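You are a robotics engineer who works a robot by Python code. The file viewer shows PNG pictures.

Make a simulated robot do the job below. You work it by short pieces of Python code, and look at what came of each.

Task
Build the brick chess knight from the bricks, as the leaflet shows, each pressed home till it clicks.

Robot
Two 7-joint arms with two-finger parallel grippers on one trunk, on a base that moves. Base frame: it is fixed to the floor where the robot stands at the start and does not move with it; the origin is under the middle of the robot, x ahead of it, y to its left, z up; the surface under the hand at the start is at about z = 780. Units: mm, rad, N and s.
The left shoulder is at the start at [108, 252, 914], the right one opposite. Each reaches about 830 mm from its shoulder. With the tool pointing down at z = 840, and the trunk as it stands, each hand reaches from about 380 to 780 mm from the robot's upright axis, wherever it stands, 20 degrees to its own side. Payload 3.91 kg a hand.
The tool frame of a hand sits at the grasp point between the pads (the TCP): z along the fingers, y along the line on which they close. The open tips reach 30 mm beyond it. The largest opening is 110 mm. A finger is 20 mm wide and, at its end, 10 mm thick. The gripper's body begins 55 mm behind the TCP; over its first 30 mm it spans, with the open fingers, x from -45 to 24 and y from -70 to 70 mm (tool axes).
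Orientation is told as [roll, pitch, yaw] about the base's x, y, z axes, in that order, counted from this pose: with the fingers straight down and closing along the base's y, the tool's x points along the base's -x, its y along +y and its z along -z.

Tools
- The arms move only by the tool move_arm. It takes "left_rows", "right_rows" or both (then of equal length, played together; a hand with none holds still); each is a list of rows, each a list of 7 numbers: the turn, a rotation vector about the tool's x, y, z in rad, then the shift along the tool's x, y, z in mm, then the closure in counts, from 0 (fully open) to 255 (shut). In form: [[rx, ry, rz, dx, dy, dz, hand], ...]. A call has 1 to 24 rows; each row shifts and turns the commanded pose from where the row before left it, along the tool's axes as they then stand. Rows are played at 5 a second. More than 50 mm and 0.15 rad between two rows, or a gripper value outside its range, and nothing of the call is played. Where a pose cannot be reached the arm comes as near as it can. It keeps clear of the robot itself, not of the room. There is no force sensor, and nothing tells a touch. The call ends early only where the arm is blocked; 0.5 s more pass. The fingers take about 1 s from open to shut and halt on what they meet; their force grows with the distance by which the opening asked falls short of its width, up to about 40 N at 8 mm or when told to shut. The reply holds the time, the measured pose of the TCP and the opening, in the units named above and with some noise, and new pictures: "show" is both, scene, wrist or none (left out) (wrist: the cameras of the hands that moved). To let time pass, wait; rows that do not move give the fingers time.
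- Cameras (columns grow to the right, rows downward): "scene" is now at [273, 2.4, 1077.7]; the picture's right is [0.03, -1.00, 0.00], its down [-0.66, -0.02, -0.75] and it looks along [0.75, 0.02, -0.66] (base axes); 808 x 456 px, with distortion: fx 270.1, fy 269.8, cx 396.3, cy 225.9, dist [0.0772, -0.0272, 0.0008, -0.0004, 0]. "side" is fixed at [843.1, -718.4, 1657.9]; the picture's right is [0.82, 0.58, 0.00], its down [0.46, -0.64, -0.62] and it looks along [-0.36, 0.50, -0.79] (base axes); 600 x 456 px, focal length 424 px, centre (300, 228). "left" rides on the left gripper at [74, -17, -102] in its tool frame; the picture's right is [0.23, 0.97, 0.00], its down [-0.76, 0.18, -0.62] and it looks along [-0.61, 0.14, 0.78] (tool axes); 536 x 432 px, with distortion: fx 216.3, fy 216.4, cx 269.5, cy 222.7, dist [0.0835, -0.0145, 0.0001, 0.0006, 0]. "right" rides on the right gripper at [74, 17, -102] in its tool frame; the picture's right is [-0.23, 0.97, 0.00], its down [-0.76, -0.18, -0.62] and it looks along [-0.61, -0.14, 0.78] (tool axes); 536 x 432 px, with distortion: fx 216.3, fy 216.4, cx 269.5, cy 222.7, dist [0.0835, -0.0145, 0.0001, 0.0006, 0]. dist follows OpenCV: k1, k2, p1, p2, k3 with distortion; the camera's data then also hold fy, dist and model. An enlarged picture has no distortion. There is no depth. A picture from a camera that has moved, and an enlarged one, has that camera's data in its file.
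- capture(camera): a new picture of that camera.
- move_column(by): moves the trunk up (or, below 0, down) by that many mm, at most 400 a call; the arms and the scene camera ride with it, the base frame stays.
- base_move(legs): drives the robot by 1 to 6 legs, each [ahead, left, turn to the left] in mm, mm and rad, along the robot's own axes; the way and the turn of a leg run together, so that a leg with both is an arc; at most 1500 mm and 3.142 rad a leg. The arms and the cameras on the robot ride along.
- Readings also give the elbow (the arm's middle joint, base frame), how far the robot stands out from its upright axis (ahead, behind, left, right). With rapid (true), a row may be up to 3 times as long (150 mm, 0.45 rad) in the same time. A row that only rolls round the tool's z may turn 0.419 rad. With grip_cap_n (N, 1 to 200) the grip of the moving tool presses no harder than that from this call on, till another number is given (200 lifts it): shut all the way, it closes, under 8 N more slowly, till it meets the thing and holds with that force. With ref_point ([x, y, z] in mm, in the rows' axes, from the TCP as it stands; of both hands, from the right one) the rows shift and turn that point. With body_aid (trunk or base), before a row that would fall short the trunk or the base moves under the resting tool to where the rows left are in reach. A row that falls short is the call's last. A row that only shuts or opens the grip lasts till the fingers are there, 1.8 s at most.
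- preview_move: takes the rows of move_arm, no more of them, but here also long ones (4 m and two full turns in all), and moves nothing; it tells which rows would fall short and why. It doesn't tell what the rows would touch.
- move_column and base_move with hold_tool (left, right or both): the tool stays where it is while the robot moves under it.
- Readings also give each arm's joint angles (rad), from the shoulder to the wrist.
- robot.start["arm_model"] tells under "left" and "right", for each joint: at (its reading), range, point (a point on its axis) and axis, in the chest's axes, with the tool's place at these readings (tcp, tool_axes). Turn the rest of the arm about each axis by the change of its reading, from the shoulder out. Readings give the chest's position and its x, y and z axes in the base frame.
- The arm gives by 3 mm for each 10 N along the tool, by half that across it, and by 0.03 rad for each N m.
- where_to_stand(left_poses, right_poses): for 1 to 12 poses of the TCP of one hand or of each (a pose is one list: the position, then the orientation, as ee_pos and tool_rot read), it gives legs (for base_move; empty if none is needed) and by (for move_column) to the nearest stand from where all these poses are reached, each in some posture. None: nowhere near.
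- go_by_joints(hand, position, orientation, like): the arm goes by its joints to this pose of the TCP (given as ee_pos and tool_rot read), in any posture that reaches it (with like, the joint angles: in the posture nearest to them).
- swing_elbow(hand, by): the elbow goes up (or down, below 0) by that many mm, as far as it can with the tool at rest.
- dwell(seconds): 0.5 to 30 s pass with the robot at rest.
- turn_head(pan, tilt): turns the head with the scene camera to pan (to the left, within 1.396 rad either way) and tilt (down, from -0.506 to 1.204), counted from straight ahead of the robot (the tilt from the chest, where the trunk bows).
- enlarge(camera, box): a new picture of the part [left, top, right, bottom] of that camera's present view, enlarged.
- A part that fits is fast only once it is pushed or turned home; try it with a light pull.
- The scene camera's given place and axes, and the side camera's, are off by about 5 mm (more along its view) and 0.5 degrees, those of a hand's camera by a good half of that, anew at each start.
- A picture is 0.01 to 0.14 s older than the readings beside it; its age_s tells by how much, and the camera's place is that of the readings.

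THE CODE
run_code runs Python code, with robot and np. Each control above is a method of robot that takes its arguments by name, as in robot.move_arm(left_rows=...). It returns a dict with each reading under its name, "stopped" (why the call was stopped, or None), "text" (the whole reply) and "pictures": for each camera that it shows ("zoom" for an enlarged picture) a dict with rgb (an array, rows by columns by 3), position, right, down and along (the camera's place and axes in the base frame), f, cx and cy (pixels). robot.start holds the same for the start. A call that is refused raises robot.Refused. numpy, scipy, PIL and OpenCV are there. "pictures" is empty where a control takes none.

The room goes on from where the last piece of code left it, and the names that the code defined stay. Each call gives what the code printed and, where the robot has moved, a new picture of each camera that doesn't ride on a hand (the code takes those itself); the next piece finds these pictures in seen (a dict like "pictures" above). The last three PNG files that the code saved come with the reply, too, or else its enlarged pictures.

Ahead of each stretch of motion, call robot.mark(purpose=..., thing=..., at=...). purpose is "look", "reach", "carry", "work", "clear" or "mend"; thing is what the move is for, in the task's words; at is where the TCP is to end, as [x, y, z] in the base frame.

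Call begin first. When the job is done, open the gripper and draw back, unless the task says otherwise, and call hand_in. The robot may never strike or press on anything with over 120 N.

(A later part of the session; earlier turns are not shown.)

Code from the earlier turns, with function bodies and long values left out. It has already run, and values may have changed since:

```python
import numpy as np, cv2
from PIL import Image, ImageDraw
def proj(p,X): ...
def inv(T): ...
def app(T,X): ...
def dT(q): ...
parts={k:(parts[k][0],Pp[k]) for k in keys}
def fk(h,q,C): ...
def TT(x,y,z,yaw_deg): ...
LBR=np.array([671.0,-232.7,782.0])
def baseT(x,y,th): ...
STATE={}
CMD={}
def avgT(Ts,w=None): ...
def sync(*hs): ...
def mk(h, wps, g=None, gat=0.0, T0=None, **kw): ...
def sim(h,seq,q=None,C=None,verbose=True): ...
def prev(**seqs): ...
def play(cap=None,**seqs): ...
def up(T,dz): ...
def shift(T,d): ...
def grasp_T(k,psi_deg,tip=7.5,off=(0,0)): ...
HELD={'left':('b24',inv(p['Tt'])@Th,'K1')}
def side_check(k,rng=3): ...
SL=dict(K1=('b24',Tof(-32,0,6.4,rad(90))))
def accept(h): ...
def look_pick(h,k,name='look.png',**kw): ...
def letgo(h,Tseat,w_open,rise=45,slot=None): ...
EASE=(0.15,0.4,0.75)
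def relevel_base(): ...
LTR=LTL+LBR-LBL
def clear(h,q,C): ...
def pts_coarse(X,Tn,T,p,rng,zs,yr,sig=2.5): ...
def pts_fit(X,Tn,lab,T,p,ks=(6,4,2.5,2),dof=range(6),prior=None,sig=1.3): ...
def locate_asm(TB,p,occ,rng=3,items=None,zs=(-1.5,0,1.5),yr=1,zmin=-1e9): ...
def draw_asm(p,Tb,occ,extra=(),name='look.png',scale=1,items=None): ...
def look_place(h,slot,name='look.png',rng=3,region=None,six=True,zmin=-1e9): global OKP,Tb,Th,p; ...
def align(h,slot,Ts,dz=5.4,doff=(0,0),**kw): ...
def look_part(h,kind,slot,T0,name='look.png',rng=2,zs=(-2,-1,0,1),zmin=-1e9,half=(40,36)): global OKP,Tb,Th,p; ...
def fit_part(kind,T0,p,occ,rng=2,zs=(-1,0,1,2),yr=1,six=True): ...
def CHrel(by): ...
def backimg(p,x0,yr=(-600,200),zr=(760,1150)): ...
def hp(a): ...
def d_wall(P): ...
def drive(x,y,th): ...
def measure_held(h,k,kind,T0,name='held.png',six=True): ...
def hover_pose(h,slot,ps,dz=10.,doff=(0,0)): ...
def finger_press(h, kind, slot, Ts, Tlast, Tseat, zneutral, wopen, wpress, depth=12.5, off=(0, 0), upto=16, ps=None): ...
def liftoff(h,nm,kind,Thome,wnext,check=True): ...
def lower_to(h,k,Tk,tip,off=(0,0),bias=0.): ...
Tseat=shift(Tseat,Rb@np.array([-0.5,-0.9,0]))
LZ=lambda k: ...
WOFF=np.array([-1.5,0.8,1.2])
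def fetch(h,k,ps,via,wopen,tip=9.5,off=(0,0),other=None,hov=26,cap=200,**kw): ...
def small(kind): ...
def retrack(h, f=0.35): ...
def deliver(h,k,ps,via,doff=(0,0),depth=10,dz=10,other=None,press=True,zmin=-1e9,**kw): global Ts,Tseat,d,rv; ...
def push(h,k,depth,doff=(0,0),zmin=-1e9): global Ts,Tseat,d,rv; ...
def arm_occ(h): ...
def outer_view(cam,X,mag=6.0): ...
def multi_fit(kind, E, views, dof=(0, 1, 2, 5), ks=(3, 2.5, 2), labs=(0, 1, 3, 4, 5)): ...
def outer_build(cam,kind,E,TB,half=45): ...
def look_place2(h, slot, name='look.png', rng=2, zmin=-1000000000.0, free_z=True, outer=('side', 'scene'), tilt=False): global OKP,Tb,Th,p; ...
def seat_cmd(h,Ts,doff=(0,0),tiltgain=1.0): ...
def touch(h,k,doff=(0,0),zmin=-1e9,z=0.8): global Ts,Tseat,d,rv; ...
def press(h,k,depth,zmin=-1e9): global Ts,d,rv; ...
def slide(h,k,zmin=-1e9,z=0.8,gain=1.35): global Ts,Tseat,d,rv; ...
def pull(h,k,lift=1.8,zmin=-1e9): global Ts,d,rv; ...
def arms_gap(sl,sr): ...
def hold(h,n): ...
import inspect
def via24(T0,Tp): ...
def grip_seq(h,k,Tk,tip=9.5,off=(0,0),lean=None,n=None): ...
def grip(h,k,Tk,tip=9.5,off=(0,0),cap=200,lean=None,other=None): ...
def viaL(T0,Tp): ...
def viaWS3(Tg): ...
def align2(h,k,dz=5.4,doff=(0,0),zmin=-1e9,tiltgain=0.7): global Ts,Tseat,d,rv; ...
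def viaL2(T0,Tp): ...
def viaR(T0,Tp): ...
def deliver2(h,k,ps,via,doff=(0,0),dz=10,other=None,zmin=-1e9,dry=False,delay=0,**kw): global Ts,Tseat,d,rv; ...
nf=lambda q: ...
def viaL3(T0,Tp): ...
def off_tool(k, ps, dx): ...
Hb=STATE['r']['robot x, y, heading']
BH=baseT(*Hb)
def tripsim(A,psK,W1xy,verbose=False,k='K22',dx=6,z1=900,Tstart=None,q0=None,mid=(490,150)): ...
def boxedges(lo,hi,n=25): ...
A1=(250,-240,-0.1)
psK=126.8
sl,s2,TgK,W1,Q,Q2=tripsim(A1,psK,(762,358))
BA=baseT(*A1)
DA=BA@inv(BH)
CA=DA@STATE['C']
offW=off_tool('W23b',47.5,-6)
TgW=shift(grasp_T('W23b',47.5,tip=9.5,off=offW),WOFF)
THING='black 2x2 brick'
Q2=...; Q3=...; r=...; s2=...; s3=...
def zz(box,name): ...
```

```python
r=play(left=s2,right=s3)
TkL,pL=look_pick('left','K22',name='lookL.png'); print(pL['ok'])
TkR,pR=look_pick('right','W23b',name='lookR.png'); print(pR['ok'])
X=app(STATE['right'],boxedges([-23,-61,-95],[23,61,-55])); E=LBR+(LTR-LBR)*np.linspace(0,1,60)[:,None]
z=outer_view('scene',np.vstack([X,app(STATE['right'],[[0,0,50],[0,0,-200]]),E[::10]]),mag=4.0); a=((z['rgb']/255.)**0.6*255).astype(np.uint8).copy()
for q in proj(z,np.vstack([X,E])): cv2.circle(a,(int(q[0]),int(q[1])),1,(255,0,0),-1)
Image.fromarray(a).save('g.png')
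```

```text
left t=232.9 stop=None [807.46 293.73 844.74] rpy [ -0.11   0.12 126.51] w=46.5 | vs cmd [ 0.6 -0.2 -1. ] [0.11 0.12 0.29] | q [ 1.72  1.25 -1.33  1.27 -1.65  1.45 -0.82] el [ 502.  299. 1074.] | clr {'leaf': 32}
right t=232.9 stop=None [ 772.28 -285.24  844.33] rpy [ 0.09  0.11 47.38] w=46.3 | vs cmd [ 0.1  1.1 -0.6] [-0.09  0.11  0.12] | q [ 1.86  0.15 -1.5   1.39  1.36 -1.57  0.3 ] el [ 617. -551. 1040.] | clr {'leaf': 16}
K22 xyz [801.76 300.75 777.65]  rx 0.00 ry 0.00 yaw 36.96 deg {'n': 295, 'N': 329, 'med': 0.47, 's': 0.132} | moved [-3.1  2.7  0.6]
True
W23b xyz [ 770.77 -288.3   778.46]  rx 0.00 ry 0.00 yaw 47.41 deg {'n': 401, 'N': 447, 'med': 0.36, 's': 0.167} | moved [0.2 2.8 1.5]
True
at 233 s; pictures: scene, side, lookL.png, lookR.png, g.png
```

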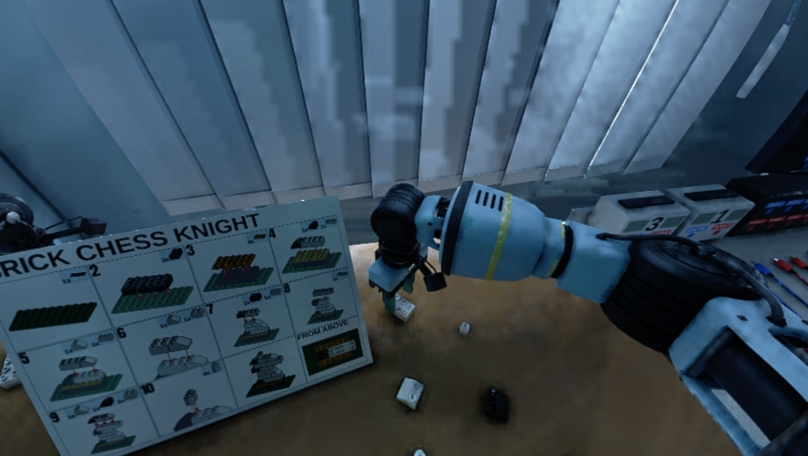

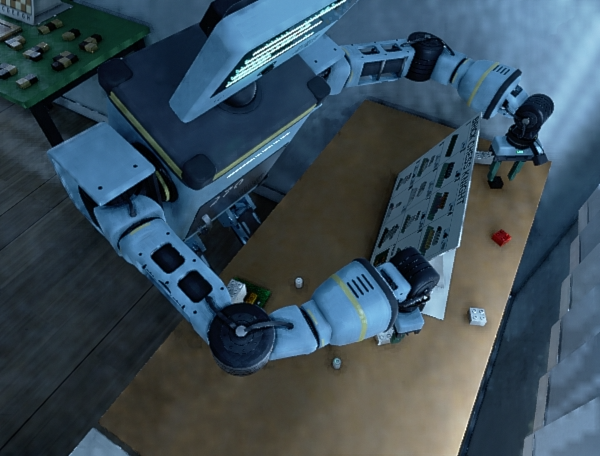

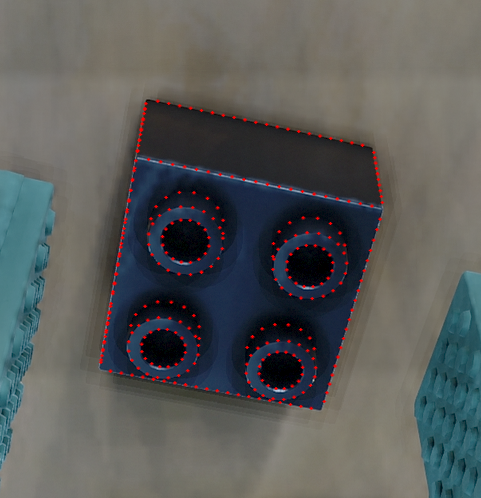

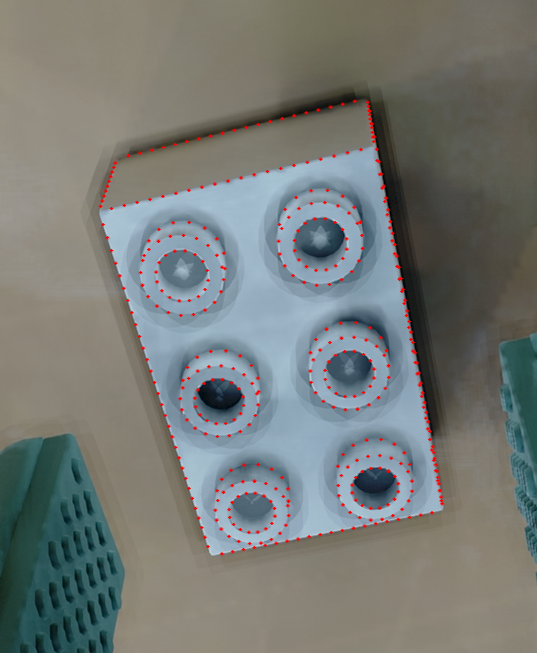

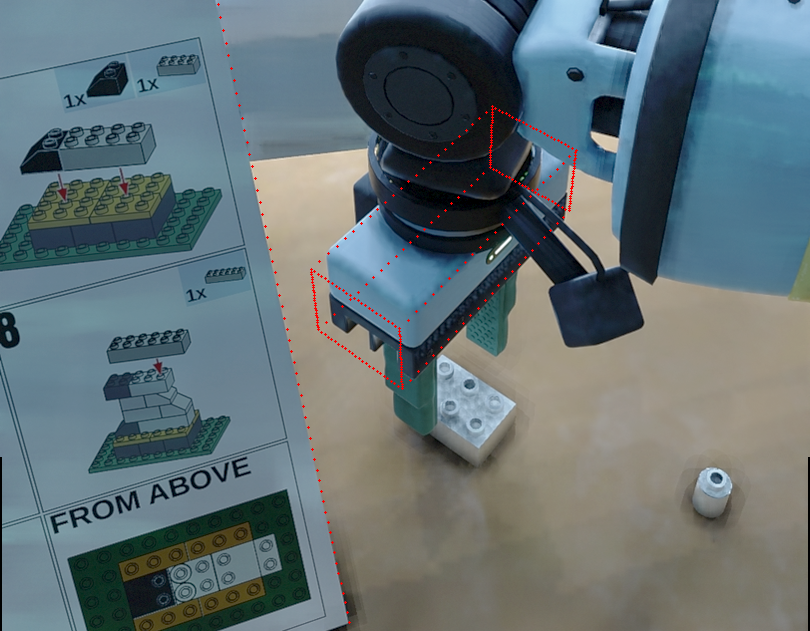

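```python
offK=off_tool('K22',psK,6.5); offW=off_tool('W23b',47.5,-6)
sl=grip_seq('left','K22',TkL,tip=9.8,off=offK,n=4); sr=grip_seq('right','W23b',TkR,tip=9.5,off=offW,n=4)
print(len(sl),len(sr)); sim('left',sl); sim('right',sr)
robot.mark(purpose='reach',thing='black 2x2 brick and white 2x3 brick',at=[float(v) for v in np.round(sl[-1][0][:3,3])])
r=play(left=sl,right=sr)
parts['K22']=('b22',TkL); parts['W23b']=('b23',TkR)
print(measure_held('left','K22','b22',TkL,name='heldL.png',six=False),app(inv(HELD['left'][1]),[0,0,30]))
print(measure_held('right','W23b','b23',TkR,name='heldR.png',six=True),app(inv(HELD['right'][1]),[0,0,30]))
```

```text
5 5
 sim left rows 5 err 0.0 jm 0.57 {'leaf': 32, 'wall': 122, 'table': 176, 'self': 325} q [ 1.68  1.24 -1.34  1.24 -1.64  1.39 -0.82] el [ 502.  296. 1065.]
 sim right rows 5 err 0.0 jm 0.45 {'leaf': 14, 'wall': 216, 'table': 172, 'self': 187} q [ 1.82  0.14 -1.53  1.35  1.32 -1.52  0.28] el [ 613. -546. 1030.]
left t=234.8 stop=None [804.94 295.43 818.42] rpy [  0.27  -0.29 127.09] w=30.4 | vs cmd [ 0.3  0.4 -1.4] [-0.16 -0.17  0.16] | q [ 1.68  1.24 -1.34  1.24 -1.65  1.4  -0.83] el [ 502.  294. 1067.] | clr {'leaf': 33}
right t=234.8 stop=None [ 775.8  -284.48  818.28] rpy [-0.14 -0.13 47.38] w=30.1 | vs cmd [-0.  -0.  -0.6] [ 0.05 -0.01  0.16] | q [ 1.82  0.14 -1.52  1.35  1.32 -1.52  0.28] el [ 612. -547. 1030.] | clr {'leaf': 13}
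held {'n': 217, 'N': 251, 'med': 0.54, 's': 0.13} in tool xyz [  5.18  -0.01 -40.29]  rx -0.29 ry -0.27 yaw -90.18 deg
True [[ 0.05 -5.23 10.26]]
held {'n': 177, 'N': 216, 'med': 0.31, 's': 0.161} in tool xyz [ -6.47   0.23 -38.84]  rx 0.39 ry 0.02 yaw -0.32 deg
True [[ 6.47 -0.13  8.85]]
at 235 s; pictures: scene, side, heldL.png, heldR.png
```

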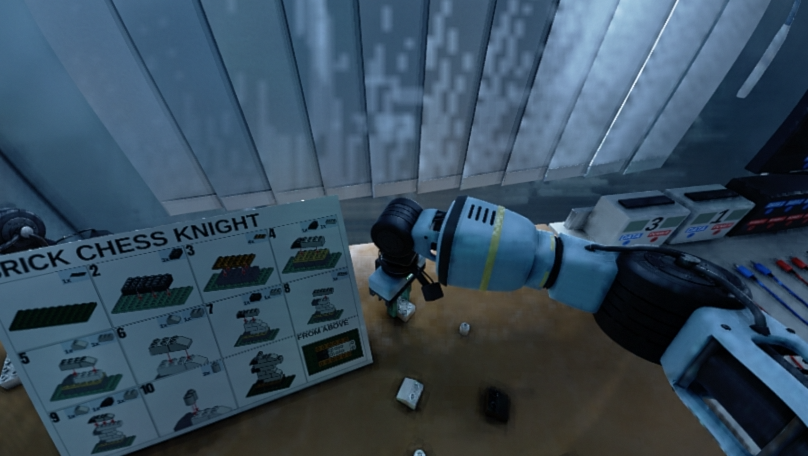

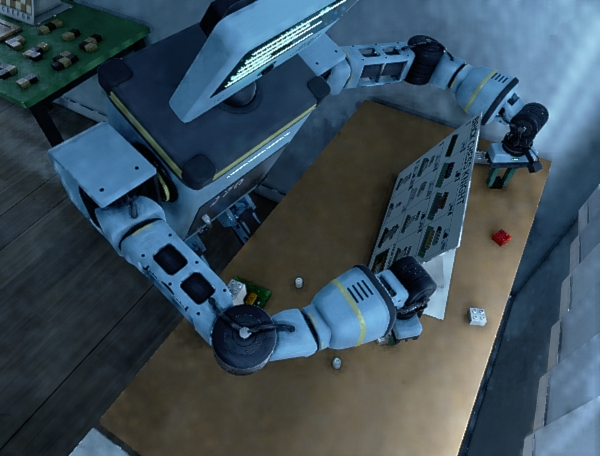

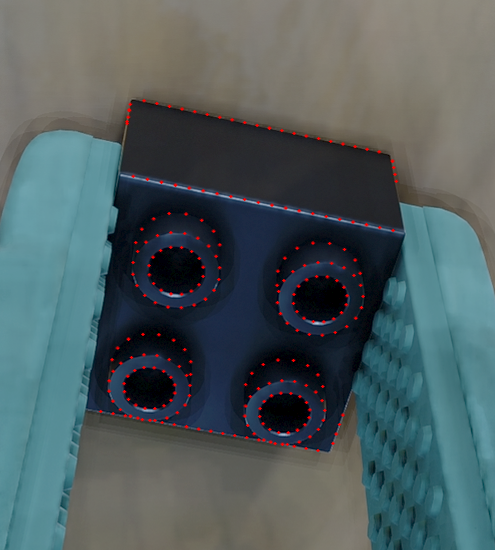

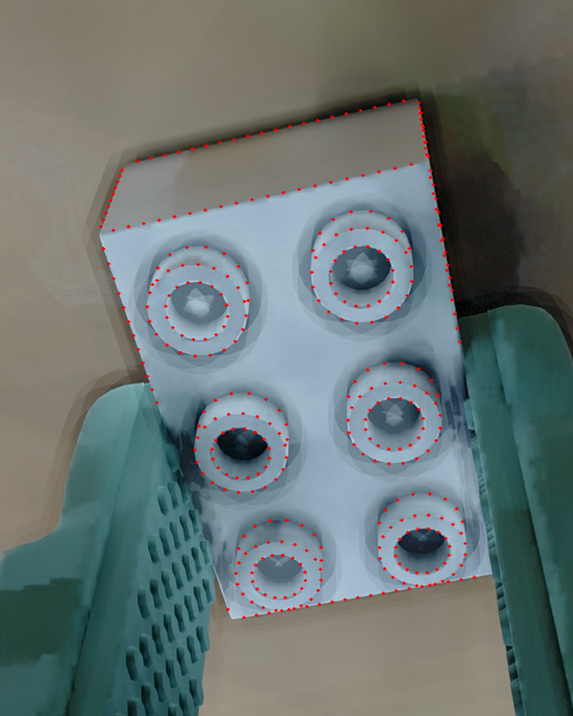

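```python
HOME=(119,-307,0.0); b=STATE['r']['robot x, y, heading']; DB=baseT(*HOME)@inv(baseT(*b)); CH=DB@STATE['C']
T0=CMD['left']; W1=TT(762,358,905,psK)
sl=mk('left',[shift(T0,[0,3,55]),W1],rad=40,ease=EASE,v=36); Ql=sim('left',sl)
T0=CMD['right']; W2=TT(785,-400,915,58)
sr=mk('right',[shift(T0,[3,-9,40]),W2],rad=30,ease=EASE,v=36); Qr=sim('right',sr); print([int(clear('right',q,STATE['C'])['leaf']) for q in Qr]); t=prev(left=sl,right=sr)
mn=999
for f in np.linspace(0,1,6):
    bb=np.array(b)*(1-f)+np.array(HOME)*f; C=baseT(*bb)@inv(baseT(*b))@STATE['C']; cl=clear('left',Ql[-1],C); cr=clear('right',Qr[-1],C); mn=min(mn,*cl.values(),*cr.values())
    print(np.round(bb,2),{k:int(v) for k,v in cl.items()},{k:int(v) for k,v in cr.items()},np.round(fk('right',Qr[-1],C)[0][:3,3]))
if mn>35 and 'every row' in t:
    THING='black 2x2 brick'
    robot.mark(purpose='carry',thing=THING,at=[float(v) for v in np.round(hover_pose('left',SL['K22'][1],99,dz=0)[:3,3])])
    r=play(left=sl,right=sr)
    if not r['stopped']: r=drive(*HOME)
```

```text
sim left rows 7 err 0.0 jm 0.44 {'leaf': 32, 'wall': 76, 'table': 181, 'self': 326} q [ 1.79  1.41 -1.28  1.29 -1.62  1.57 -0.95] el [ 456.  320. 1097.]
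 sim right rows 8 err 0.0 jm 0.34 {'leaf': 15, 'wall': 211, 'table': 176, 'self': 188} q [ 1.96  0.43 -1.43  1.54  1.46 -1.66 -0.02] el [ 592. -640. 1080.]
[15, 19, 34, 68, 103, 129, 143, 148]
 preview: every row is in reach
[ 251.5 -240.2   -0.1] {'leaf': 90, 'wall': 76, 'table': 256, 'self': 343} {'leaf': 148, 'wall': 211, 'table': 244, 'self': 208} [ 785. -400.  915.]
[ 225.   -253.56   -0.08] {'leaf': 77, 'wall': 78, 'table': 256, 'self': 343} {'leaf': 154, 'wall': 234, 'table': 244, 'self': 208} [ 762. -403.  915.]
[ 198.5  -266.92   -0.06] {'leaf': 58, 'wall': 80, 'table': 256, 'self': 343} {'leaf': 157, 'wall': 258, 'table': 244, 'self': 208} [ 738. -405.  915.]
[ 172.   -280.28   -0.04] {'leaf': 51, 'wall': 83, 'table': 256, 'self': 343} {'leaf': 163, 'wall': 281, 'table': 244, 'self': 208} [ 714. -408.  915.]
[ 145.5  -293.64   -0.02] {'leaf': 57, 'wall': 85, 'table': 256, 'self': 343} {'leaf': 171, 'wall': 305, 'table': 244, 'self': 208} [ 690. -410.  915.]
[ 119. -307.    0.] {'leaf': 74, 'wall': 88, 'table': 256, 'self': 343} {'leaf': 181, 'wall': 329, 'table': 244, 'self': 208} [ 666. -413.  915.]
left t=236.7 stop=None [761.06 356.58 905.75] rpy [  0.17  -0.19 127.07] w=30.4 | vs cmd [ 0.6  1.6 -0.7] [-0.17 -0.19 -0.27] | q [ 1.77  1.41 -1.25  1.29 -1.62  1.58 -0.95] el [ 454.  318. 1095.] | clr {'wall': 76}
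right t=236.7 stop=None [ 784.37 -399.56  915.17] rpy [ 0.04 -0.1  58.04] w=30.0 | vs cmd [-0.   0.8 -0.2] [-0.05 -0.1  -0.04] | q [ 1.97  0.43 -1.44  1.54  1.47 -1.65 -0.02] el [ 596. -637. 1084.] | clr {}
base [122.0, -299.8, -0.008] None [169.0, -306.0, 1121.2] t 238.4
left t=238.4 stop=None [568.09 338.   907.3 ] rpy [ -0.16   0.07 132.66] w=30.4 | vs cmd [0. 0. 0.] [0. 0. 0.] | q [ 1.77  1.42 -1.25  1.3  -1.62  1.57 -0.95] el [ 266.  271. 1096.] | clr {'leaf': 73}
right t=238.4 stop=None [ 665.26 -413.42  914.84] rpy [-0.06 -0.06 63.72] w=30.0 | vs cmd [0. 0. 0.] [0. 0. 0.] | q [ 1.97  0.43 -1.44  1.54  1.47 -1.65 -0.02] el [ 502. -671. 1083.] | clr {}
at 238 s; pictures: scene, side
```

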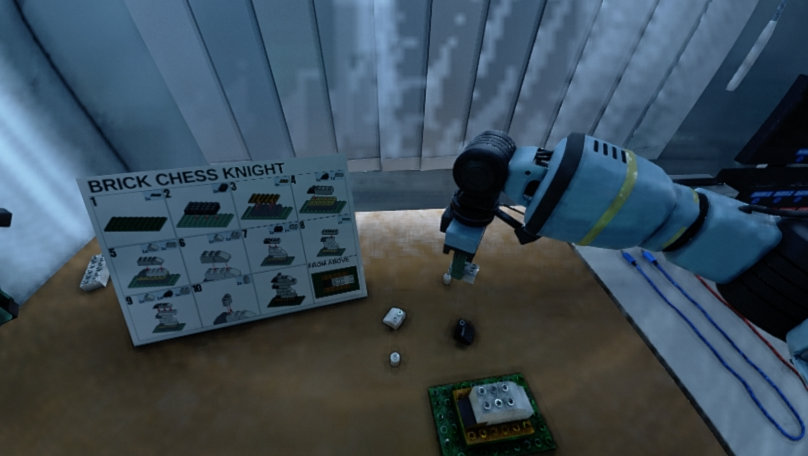

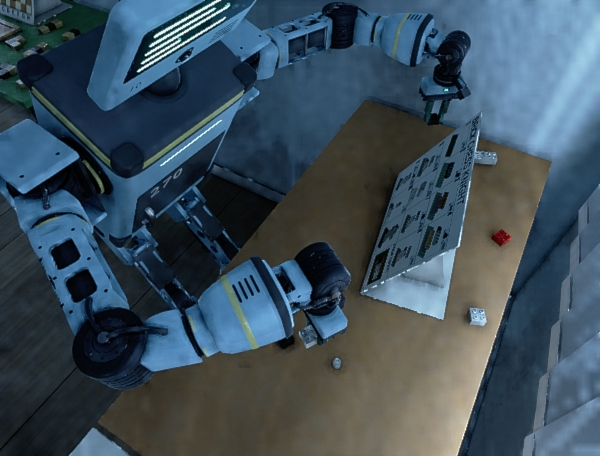

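```python
r=robot.capture(camera='scene'); print({k:v for k,v in r.items() if k not in('pictures','text')})
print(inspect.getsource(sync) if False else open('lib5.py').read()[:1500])
```

```text
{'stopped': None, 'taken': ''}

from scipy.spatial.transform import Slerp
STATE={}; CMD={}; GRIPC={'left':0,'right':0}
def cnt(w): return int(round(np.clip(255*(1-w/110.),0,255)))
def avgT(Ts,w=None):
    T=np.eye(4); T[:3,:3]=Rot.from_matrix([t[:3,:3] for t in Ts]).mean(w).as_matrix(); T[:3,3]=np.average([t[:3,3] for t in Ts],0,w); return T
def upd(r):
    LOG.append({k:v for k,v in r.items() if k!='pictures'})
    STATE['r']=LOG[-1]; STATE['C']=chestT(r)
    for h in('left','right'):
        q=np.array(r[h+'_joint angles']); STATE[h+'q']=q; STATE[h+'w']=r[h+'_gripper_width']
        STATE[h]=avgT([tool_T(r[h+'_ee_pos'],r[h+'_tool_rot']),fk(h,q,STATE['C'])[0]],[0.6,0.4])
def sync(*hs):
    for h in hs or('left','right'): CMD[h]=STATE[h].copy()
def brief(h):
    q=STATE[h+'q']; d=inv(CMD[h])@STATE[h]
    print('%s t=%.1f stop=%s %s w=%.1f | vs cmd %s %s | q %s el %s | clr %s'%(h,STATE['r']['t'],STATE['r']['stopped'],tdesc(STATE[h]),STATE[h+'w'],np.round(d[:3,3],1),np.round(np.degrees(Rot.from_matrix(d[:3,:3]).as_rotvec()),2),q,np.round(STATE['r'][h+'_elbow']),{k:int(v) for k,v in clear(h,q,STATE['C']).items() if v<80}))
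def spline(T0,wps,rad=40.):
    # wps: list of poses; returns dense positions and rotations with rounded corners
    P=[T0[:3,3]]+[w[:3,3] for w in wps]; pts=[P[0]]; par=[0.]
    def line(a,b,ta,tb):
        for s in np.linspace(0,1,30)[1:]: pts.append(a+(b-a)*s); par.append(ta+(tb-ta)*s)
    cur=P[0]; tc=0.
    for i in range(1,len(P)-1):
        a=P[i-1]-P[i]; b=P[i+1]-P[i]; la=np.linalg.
at 238 s; pictures: none, as the robot has not moved
```

```python
def viaBack(T0,Tp,zc=None):
    zc=zc or Tp[2,3]+26
    M3=T0.copy(); M3[:3,3]=[542,332,T0[2,3]+2]
    M2=avgT([T0,Tp],[0.85,0.15]); M2[:3,3]=[490,150,T0[2,3]*0.7+zc*0.3]
    M=avgT([T0,Tp],[0.3,0.7]); M[:3,3]=[480,-190,zc-3]
    B=Tp.copy(); B[2,3]=zc
    return [M3,M2,M,B]
PARK=TT(645,-595,948,92)
sr=mk('right',[PARK],ease=EASE,v=25)
sl=deliver2('left','K22',99,viaBack,dry=True); g_=arms_gap(sl,sr); t=prev(left=sl,right=sr)
if g_>40 and 'every row' in t:
    ok=deliver2('left','K22',99,viaBack,other={'right':sr}); print(ok)
```

```text
sim left rows 22 err 0.0 jm 0.14 {'leaf': 76, 'wall': 89, 'table': 227, 'self': 66} q [ 1.91 -0.08 -1.45  1.78 -1.7   1.74  0.45] el [ 513. -111. 1062.]
[(562, 337, 908), (547, 329, 909), (534, 300, 911), (521, 260, 913), (510, 219, 915), (499, 178, 917), (491, 136, 920), (488, 94, 922), (487, 51, 925), (486, 9, 928), (485, -34, 931), (483, -76, 934), (482, -119, 937), (481, -161, 939), (478, -204, 941), (475, -246, 942), (471, -288, 943), (467, -331, 943), (463, -373, 944), (460, -404, 939), (459, -411, 925), (459, -411, 918)]
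 sim left rows 22 err 0.0 jm 0.14 {'leaf': 76, 'wall': 89, 'table': 227, 'self': 66} q [ 1.91 -0.08 -1.45  1.78 -1.7   1.74  0.45] el [ 513. -111. 1062.]
 sim right rows 11 err 0.0 jm 0.31 {'leaf': 185, 'wall': 330, 'table': 247, 'self': 207} q [ 2.    0.89 -1.39  1.73  1.54 -1.7  -0.78] el [ 417. -799. 1100.]
 arms gap 116
 preview: every row is in reach
 sim left rows 22 err 0.0 jm 0.14 {'leaf': 76, 'wall': 89, 'table': 227, 'self': 66} q [ 1.91 -0.08 -1.45  1.78 -1.7   1.74  0.45] el [ 513. -111. 1062.]
left t=243.2 stop=None [ 461.35 -411.49  918.19] rpy [  0.5   -0.04 100.19] w=30.4 | vs cmd [ 0.8 -1.8  0.3] [-0.23  0.25 -0.04] | q [ 1.96 -0.07 -1.48  1.77 -1.66  1.68  0.45] el [ 516. -112. 1072.] | clr {}
right t=243.2 stop=None [ 644.93 -594.68  947.77] rpy [-0.03 -0.07 91.85] w=30.0 | vs cmd [-0.3  0.1  0.2] [ 0.03 -0.07  0.15] | q [ 1.99  0.89 -1.38  1.73  1.54 -1.71 -0.78] el [ 417. -800. 1098.] | clr {}
build xyz [ 465.05 -437.88  778.6 ]  rx 0.00 ry 0.02 yaw -80.03 deg {'n': 524, 'N': 586, 'med': 0.42, 's': 0.142} | part pts [212, 75, 77] slip [ 0.1  -0.34  0.54]
ERR in plate frame [ 0.46  0.68 10.34] rot deg [-0.23 -0.27  0.21]
left t=244.0 stop=None [ 459.19 -411.31  914.22] rpy [ -0.04  -0.47 100.16] w=30.4 | vs cmd [ 0.3  0.1 -0.8] [ 0.23 -0.08 -0.21] | q [ 1.95 -0.08 -1.5   1.78 -1.67  1.68  0.46] el [ 516. -112. 1074.] | clr {}
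build xyz [ 464.15 -437.79  778.95]  rx -0.05 ry 0.05 yaw -80.02 deg {'n': 533, 'N': 600, 'med': 0.38, 's': 0.152} | part pts [210] slip [-0.01 -0.02  0.  ]
ERR in plate frame [-0.17 -0.27  6.04] rot deg [ 0.36  0.13 -0.1 ]
True
at 244 s; pictures: scene, side, look.png
```

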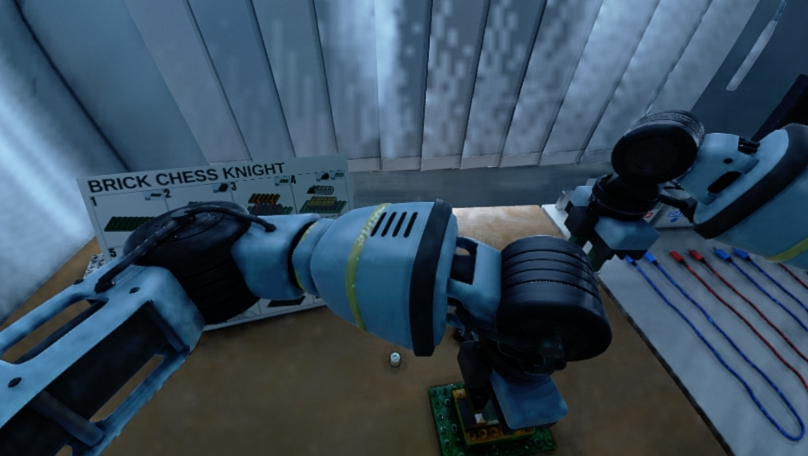

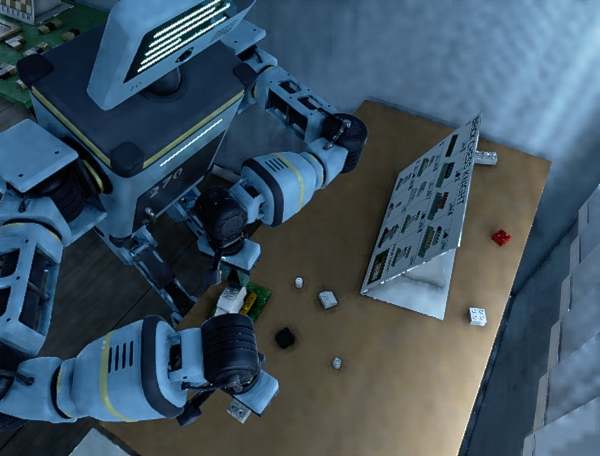

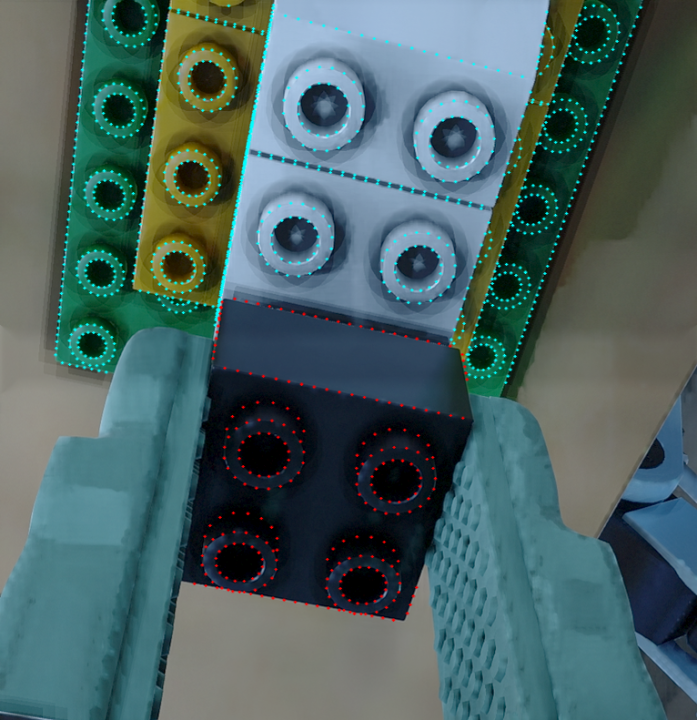

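```python
h='left'; k='K22'
ok=touch(h,k,z=1.2); print('touch',ok)
if ok:
    ok=press(h,k,7); print('press',ok)
```

```text
left t=245.2 stop=None [ 460.28 -411.16  910.53] rpy [  0.23  -0.38 100.16] w=30.4 | vs cmd [ 0.2 -0.6 -1.9] [ 0.1  -0.04 -0.1 ] | q [ 1.95 -0.08 -1.5   1.77 -1.67  1.68  0.45] el [ 512. -111. 1072.] | clr {}
build xyz [ 464.6  -437.59  778.49]  rx -0.14 ry 0.03 yaw -80.17 deg {'n': 516, 'N': 584, 'med': 0.47, 's': 0.138} | part pts [210] slip [-0.01  0.03  0.  ]
ERR in plate frame [ 0.07 -0.07  2.82] rot deg [0.18 0.06 0.09]
touch True
left t=246.0 stop=None [ 459.85 -410.34  908.4 ] rpy [  0.47  -0.41 100.19] w=30.4 | vs cmd [-0.7 -0.3 -8. ] [-0.14 -0.06 -0.13] | q [ 1.94 -0.07 -1.5   1.77 -1.68  1.67  0.45] el [ 514. -107. 1069.] | clr {}
build xyz [ 464.15 -436.7   779.24]  rx -0.07 ry 0.06 yaw -80.15 deg {'n': 518, 'N': 577, 'med': 0.46, 's': 0.136} | part pts [201] slip [ 0.01 -0.02 -0.  ]
ERR in plate frame [ 0.1  -0.1  -0.09] rot deg [-0.14  0.05  0.18]
press True
at 246 s; pictures: scene, side, look.png
```

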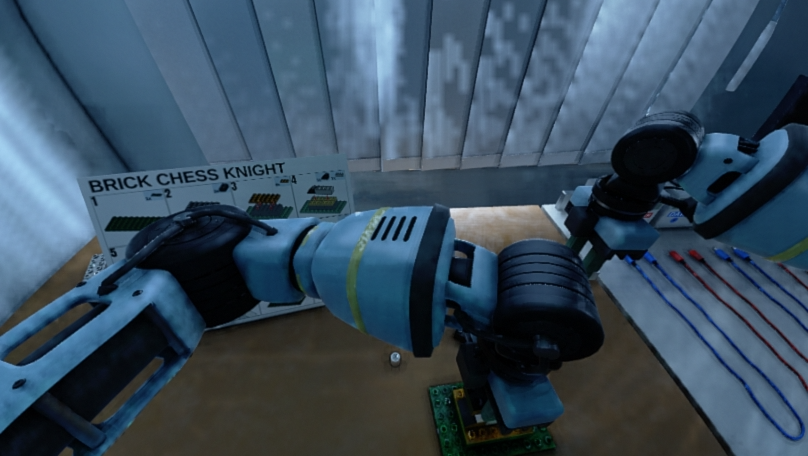

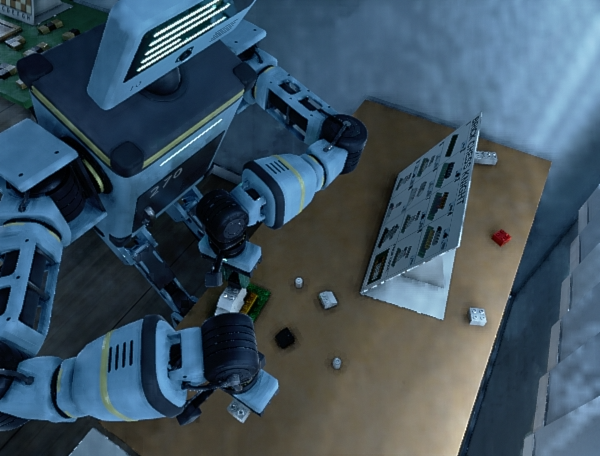

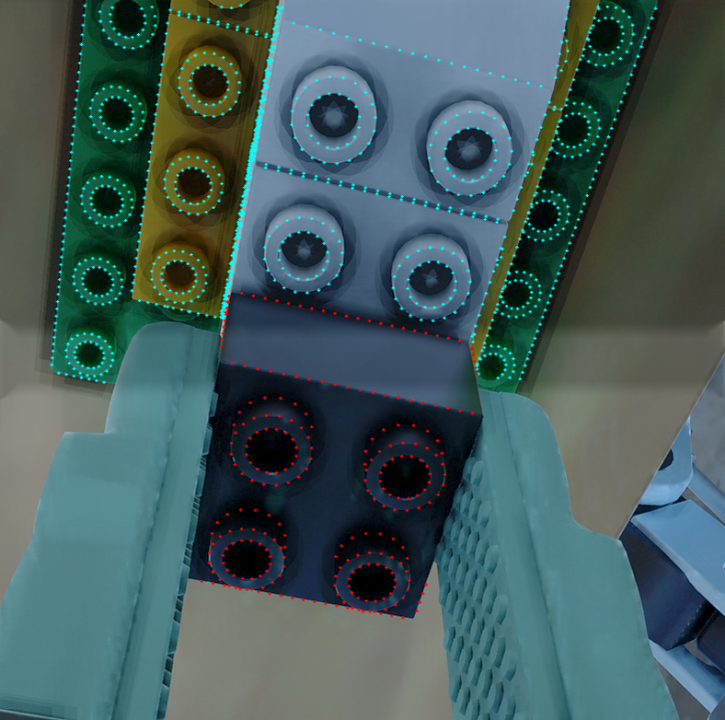

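```python
ok=pull('left','K22',1.7); print('pull',ok)
if ok:
    accept('left'); letgo('left',Tseat,44,rise=38); relevel_base()
```

```text
left t=247.0 stop=None [ 460.08 -410.66  908.63] rpy [  0.56  -0.55 100.23] w=30.4 | vs cmd [-0.3 -0.5  0.4] [-0.23 -0.2  -0.18] | q [ 1.94 -0.07 -1.5   1.77 -1.67  1.68  0.45] el [ 514. -110. 1069.] | clr {}
build xyz [ 464.15 -436.65  779.28]  rx -0.16 ry 0.25 yaw -80.10 deg {'n': 513, 'N': 561, 'med': 0.39, 's': 0.15} | part pts [196] slip [-0.   -0.01  0.  ]
ERR in plate frame [ 0.12 -0.11  0.03] rot deg [-0.13  0.01  0.15]
plate rose 0.0, gap change 0.11
pull True
left t=248.6 stop=None [ 459.79 -410.82  945.43] rpy [  0.6   -0.55 100.18] w=44.3 | vs cmd [-0.2 -0.2 -0.2] [-0.27 -0.2  -0.12] | q [ 2.   -0.08 -1.44  1.77 -1.61  1.73  0.46] el [ 517. -113. 1092.] | clr {'self': 63}
at 249 s; pictures: scene, side, look.png
```

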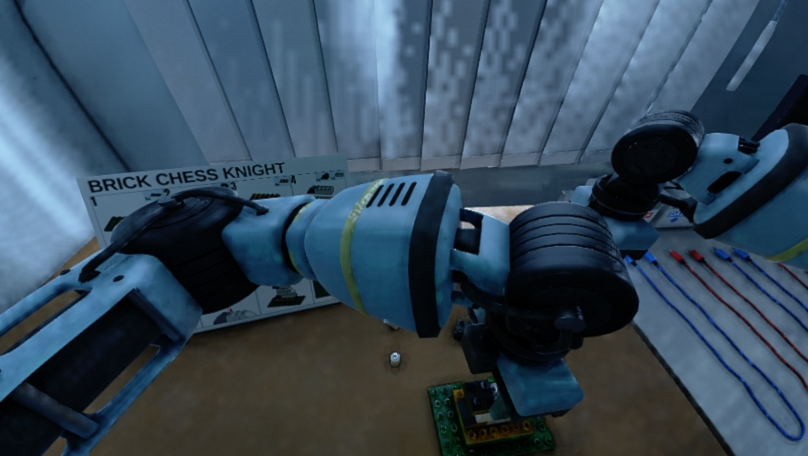

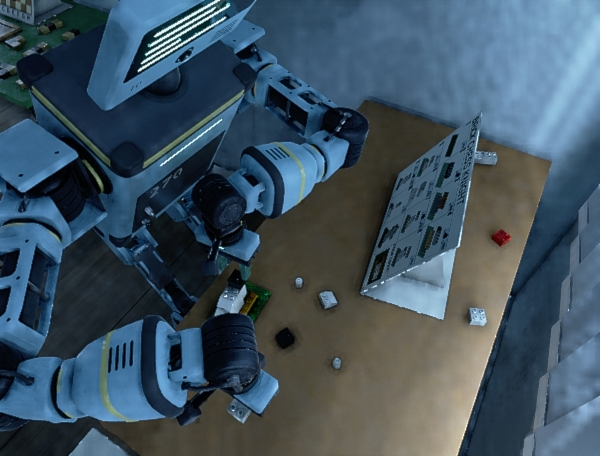

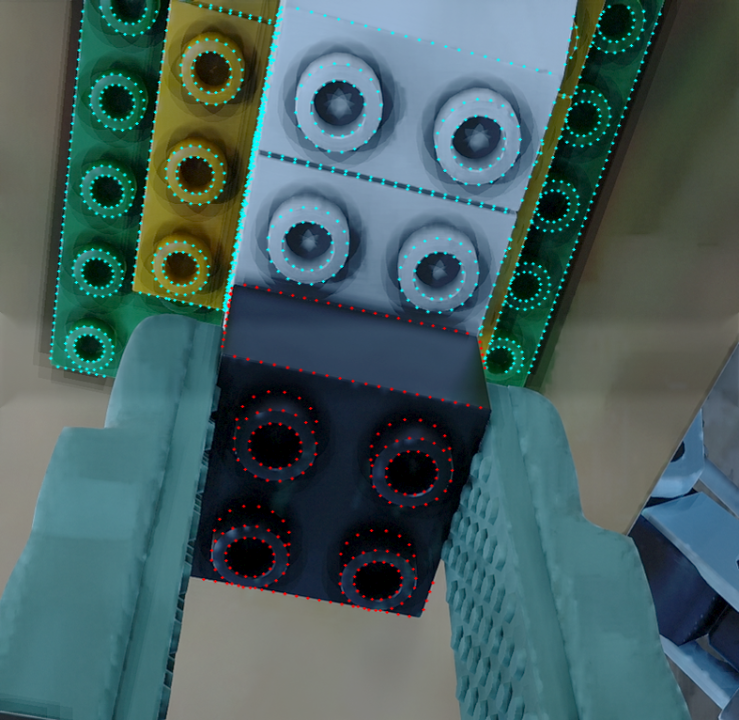

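```python
def base_now():
    C=STATE['C']; th=np.arctan2(-C[0,1],C[1,1]); o=C[:2,3]-51*np.array([np.cos(th),np.sin(th)]); return [float(o[0]),float(o[1]),float(th)]
Hb=base_now(); BH=baseT(*Hb); print(Hb)
side_check('KS2')
for A in[(215,-275,0),(235,-285,0),(250,-300,0),(235,-270,-0.05),(250,-270,-0.05)]:
    sl,s2,Tg,W1,Q,Q2=tripsim(A,208.3,(705,362),k='W26',dx=-16,z1=895)
    CA=baseT(*A)@inv(BH)@STATE['C']; TgS=shift(grasp_T('KS2',247,tip=9.5,off=(-6,0)),WOFF)
    s=mk('right',[TT(*(baseT(*A)@inv(BH)@np.r_[560,-470,930,1])[:3],150),TT(600,-440,900,235),up(TgS,26),TgS],T0=baseT(*A)@inv(BH)@CMD['right']); sim('right',s,C=CA)
```

```text
[118.10020113014716, -305.6567685978636, -0.0028084625573582865]
side KS2 xyz [ 594.15 -426.15  777.  ]  rx 0.00 ry 0.00 yaw -112.93 deg {'n': 203, 'N': 252, 'med': 0.38, 'g': {}, 's': 0.123} moved [0.  0.1 0. ]
(215, -275, 0) 208.3 (705, 362) pre [610. 330.] {'leaf': 70, 'wall': 93, 'self': 70} {'leaf': 70, 'wall': 69, 'self': 329} {'leaf': 93, 'wall': 66, 'self': 322} err 0.0 q4 1.02 leg 152
 sim right rows 23 err 0.0 jm 0.18 {'leaf': 144, 'wall': 262, 'table': 173, 'self': 131} q [ 1.78  0.72 -1.61  2.2   1.26 -1.52 -2.82] el [ 543. -723. 1033.]
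(235, -285, 0) 208.3 (705, 362) pre [590. 340.] {'leaf': 79, 'wall': 81, 'self': 70} {'leaf': 82, 'wall': 69, 'self': 336} {'leaf': 93, 'wall': 66, 'self': 329} err 0.0 q4 1.07 leg 132
 sim right rows 23 err 0.0 jm 0.22 {'leaf': 144, 'wall': 243, 'table': 172, 'self': 120} q [ 1.78  0.69 -1.62  2.25  1.24 -1.53 -2.74] el [ 566. -726. 1030.]
(250, -300, 0) 208.3 (705, 362) pre [575. 355.] {'leaf': 80, 'wall': 65, 'self': 70} {'leaf': 91, 'wall': 65, 'self': 340} {'leaf': 89, 'wall': 66, 'self': 332} err 0.0 q4 1.07 leg 119
 sim right rows 23 err 0.0 jm 0.19 {'leaf': 144, 'wall': 229, 'table': 171, 'self': 113} q [ 1.78  0.64 -1.64  2.28  1.23 -1.54 -2.67] el [ 590. -728. 1027.]
(235, -270, -0.05) 208.3 (705, 362) pre [558. 348.] {'leaf': 83, 'wall': 72, 'self': 70} {'leaf': 89, 'wall': 69, 'self': 345} {'leaf': 99, 'wall': 66, 'self': 339} err 0.0 q4 1.19 leg 124
 sim right rows 23 err 0.0 jm 0.20 {'leaf': 144, 'wall': 258, 'table': 172, 'self': 124} q [ 1.78  0.68 -1.62  2.22  1.25 -1.53 -2.8 ] el [ 547. -724. 1031.]
(250, -270, -0.05) 208.3 (705, 362) pre [543. 347.] {'leaf': 85, 'wall': 71, 'self': 70} {'leaf': 89, 'wall': 69, 'self': 348} {'leaf': 100, 'wall': 66, 'self': 343} err 0.0 q4 1.25 leg 109
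 sim right rows 23 err 0.0 jm 0.20 {'leaf': 144, 'wall': 243, 'table': 171, 'self': 117} q [ 1.78  0.69 -1.63  2.27  1.24 -1.53 -2.76] el [ 560. -726. 1029.]
at 249 s; pictures: 1134_zoom.png
```

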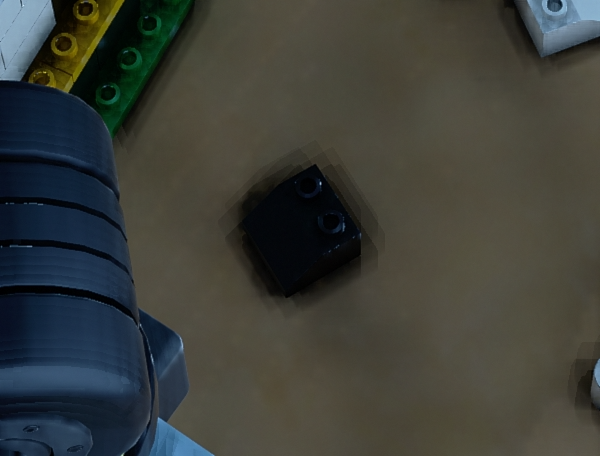

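```python
A2=(240,-290,0.0)
sl,s2,TgW,W1,Q,Q2=tripsim(A2,208.3,(707,362),k='W26',dx=-16,z1=895); print([tuple(np.round(t[:3,3]).astype(int).tolist()) for t,g in sl])
def viaR(T0,Tp):
    B=up(Tp,30); B[:3,3]+=parts['BASE'][1][:3,0]*4
    return [B]
THING='white 2x3 brick'
sr=deliver2('right','W23b',99,viaR,doff=(1,0),dry=True,delay=4); g_=arms_gap(sl,sr); t=prev(left=sl,right=sr)
if g_>40 and 'every row' in t:
    ok=deliver2('right','W23b',99,viaR,doff=(1,0),delay=4,other={'left':sl}); print(ok)
```

```text
(240, -290, 0.0) 208.3 (707, 362) pre [587. 345.] {'leaf': 79, 'wall': 76, 'self': 70} {'leaf': 85, 'wall': 69, 'self': 336} {'leaf': 92, 'wall': 66, 'self': 330} err 0.0 q4 1.07 leg 128
[(460, -405, 945), (462, -388, 945), (464, -356, 945), (468, -314, 945), (471, -272, 945), (474, -230, 945), (477, -188, 943), (479, -156, 940), (480, -122, 937), (482, -86, 932), (483, -50, 928), (484, -15, 923), (485, 21, 919), (487, 57, 915), (488, 92, 910), (491, 124, 907), (496, 158, 904), (505, 199, 902), (516, 239, 900), (528, 280, 899), (543, 319, 897), (564, 342, 896), (581, 344, 895), (587, 345, 895)]
 sim right rows 14 err 0.0 jm 0.16 {'leaf': 287, 'wall': 359, 'table': 240, 'self': 72} q [ 1.93  0.69 -1.44  2.36  1.51 -1.68 -0.1 ] el [ 458. -748. 1075.]
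[(645, -595, 948), (645, -595, 948), (645, -595, 948), (645, -595, 948), (641, -591, 948), (629, -581, 948), (606, -563, 948), (577, -538, 948), (547, -513, 947), (517, -488, 947), (487, -463, 946), (467, -445, 937), (465, -442, 923), (465, -441, 917)]
 sim left rows 24 err 0.0 jm 0.14 {'leaf': 79, 'wall': 76, 'table': 244, 'self': 63} q [ 1.82  1.35 -1.32  1.18 -1.62  1.55  0.32] el [ 289.  264. 1093.]
 sim right rows 14 err 0.0 jm 0.16 {'leaf': 287, 'wall': 359, 'table': 240, 'self': 72} q [ 1.93  0.69 -1.44  2.36  1.51 -1.68 -0.1 ] el [ 458. -748. 1075.]
 arms gap 122
 preview: every row is in reach
 sim right rows 14 err 0.0 jm 0.16 {'leaf': 287, 'wall': 359, 'table': 240, 'self': 72} q [ 1.93  0.69 -1.44  2.36  1.51 -1.68 -0.1 ] el [ 458. -748. 1075.]
right t=253.7 stop=None [ 465.36 -438.1   918.75] rpy [ -0.54  -0.06 100.09] w=30.0 | vs cmd [-2.9 -1.  -1.7] [ 0.15 -0.04  0.12] | q [ 1.94  0.69 -1.44  2.36  1.52 -1.67 -0.09] el [ 460. -748. 1076.] | clr {}
left t=253.7 stop=None [587.54 346.26 896.13] rpy [  -0.1     0.16 -151.92] w=46.3 | vs cmd [ 1.1 -0.8 -1.1] [0.1  0.16 0.06] | q [ 1.88  1.35 -1.4   1.19 -1.61  1.54  0.33] el [ 290.  266. 1099.] | clr {'wall': 75}
build xyz [ 465.04 -436.14  779.64]  rx -0.01 ry -0.06 yaw -80.14 deg {'n': 594, 'N': 656, 'med': 0.43, 's': 0.14} | part pts [292, 189, 47] slip [ 0.09 -0.04 -0.12]
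ERR in plate frame [ 0.43  0.17 10.63] rot deg [ 0.16  0.11 -0.18]
right t=254.4 stop=None [ 465.26 -439.69  912.58] rpy [ -0.49  -0.02 100.14] w=30.0 | vs cmd [-0.4 -0.4 -0.5] [ 0.16 -0.06  0.21] | q [ 1.93  0.69 -1.45  2.36  1.5  -1.67 -0.1 ] el [ 457. -748. 1075.] | clr {}
build xyz [ 464.92 -437.87  779.17]  rx -0.05 ry -0.09 yaw -80.10 deg {'n': 523, 'N': 571, 'med': 0.55, 's': 0.134} | part pts [297] slip [-0.02 -0.01 -0.  ]
ERR in plate frame [0.38 0.12 4.93] rot deg [ 0.15  0.1  -0.06]
True
at 254 s; pictures: scene, side, look.png
```

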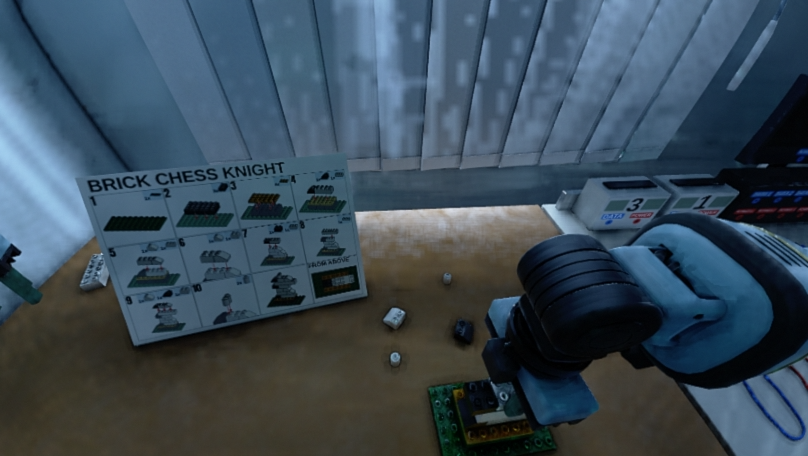

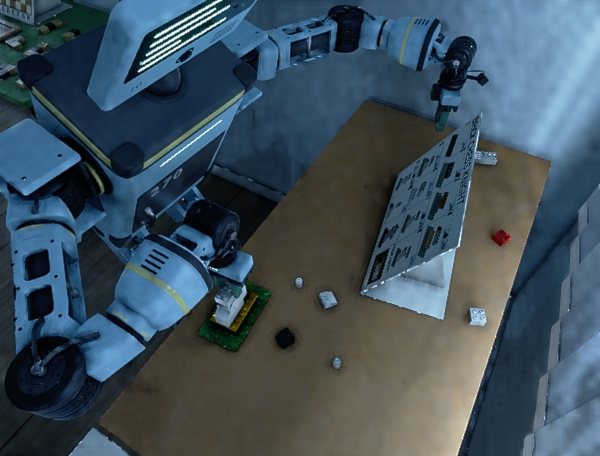

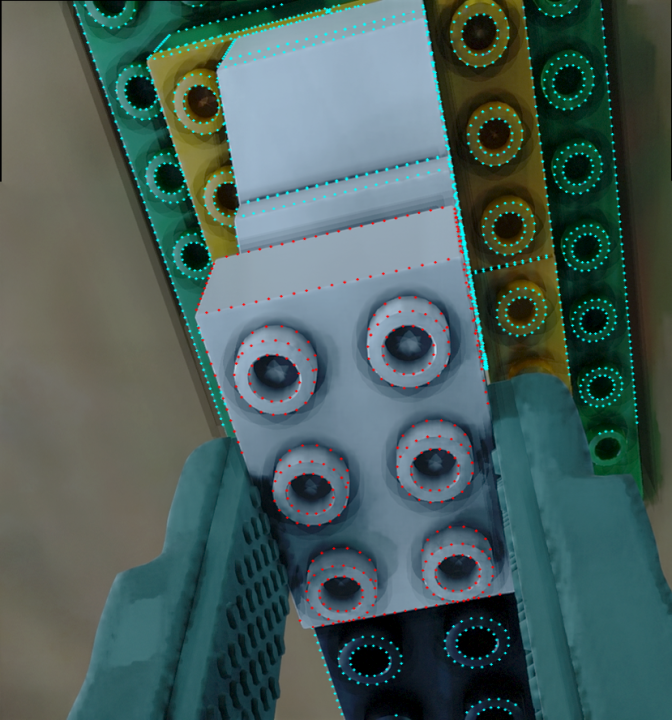

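```python
h='right'; k='W23b'
ok=touch(h,k,doff=(0.1,0)); print('touch',ok)
if ok:
    ok=press(h,k,10.5); print('press',ok)
    if ok:
        ok=pull(h,k,2.2); print('pull',ok)
```

```text
right t=255.3 stop=None [ 465.41 -438.37  910.07] rpy [ -0.08  -0.21 100.52] w=30.0 | vs cmd [-1.3 -0.9 -2.1] [-0.19 -0.29 -0.11] | q [ 1.93  0.69 -1.46  2.35  1.5  -1.66 -0.11] el [ 460. -747. 1072.] | clr {}
build xyz [ 465.02 -436.67  778.51]  rx -0.05 ry 0.01 yaw -80.09 deg {'n': 557, 'N': 611, 'med': 0.48, 's': 0.134} | part pts [274] slip [ 0.   -0.01  0.  ]
ERR in plate frame [-0.03 -0.04  3.08] rot deg [-0.27  0.18  0.35]
touch True
right t=256.3 stop=None [ 464.64 -439.69  906.93] rpy [ -0.23   0.05 100.46] w=30.0 | vs cmd [ -0.2   0.  -10.3] [-0.04 -0.03 -0.05] | q [ 1.92  0.69 -1.46  2.35  1.49 -1.66 -0.11] el [ 455. -749. 1071.] | clr {}
build xyz [ 464.46 -438.22  778.62]  rx 0.02 ry -0.00 yaw -80.12 deg {'n': 501, 'N': 558, 'med': 0.52, 's': 0.135} | part pts [278] slip [-0.  0. -0.]
ERR in plate frame [-0.08 -0.01 -0.14] rot deg [-0.18 -0.06  0.37]
press True
right t=257.2 stop=None [ 464.7  -440.01  908.92] rpy [ -0.1    0.17 100.49] w=30.0 | vs cmd [0.1 0.1 0.3] [-0.17  0.09 -0.09] | q [ 1.92  0.69 -1.46  2.35  1.49 -1.67 -0.11] el [ 458. -746. 1071.] | clr {}
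build xyz [ 464.37 -438.88  780.53]  rx -0.10 ry -0.15 yaw -80.05 deg {'n': 546, 'N': 594, 'med': 0.52, 's': 0.139} | part pts [274] slip [ 0. -0.  0.]
ERR in plate frame [-0.08 -0.06 -0.07] rot deg [-0.18 -0.04  0.33]
plate rose 1.9, gap change 0.07
pull True
at 257 s; pictures: scene, side, look.png
```

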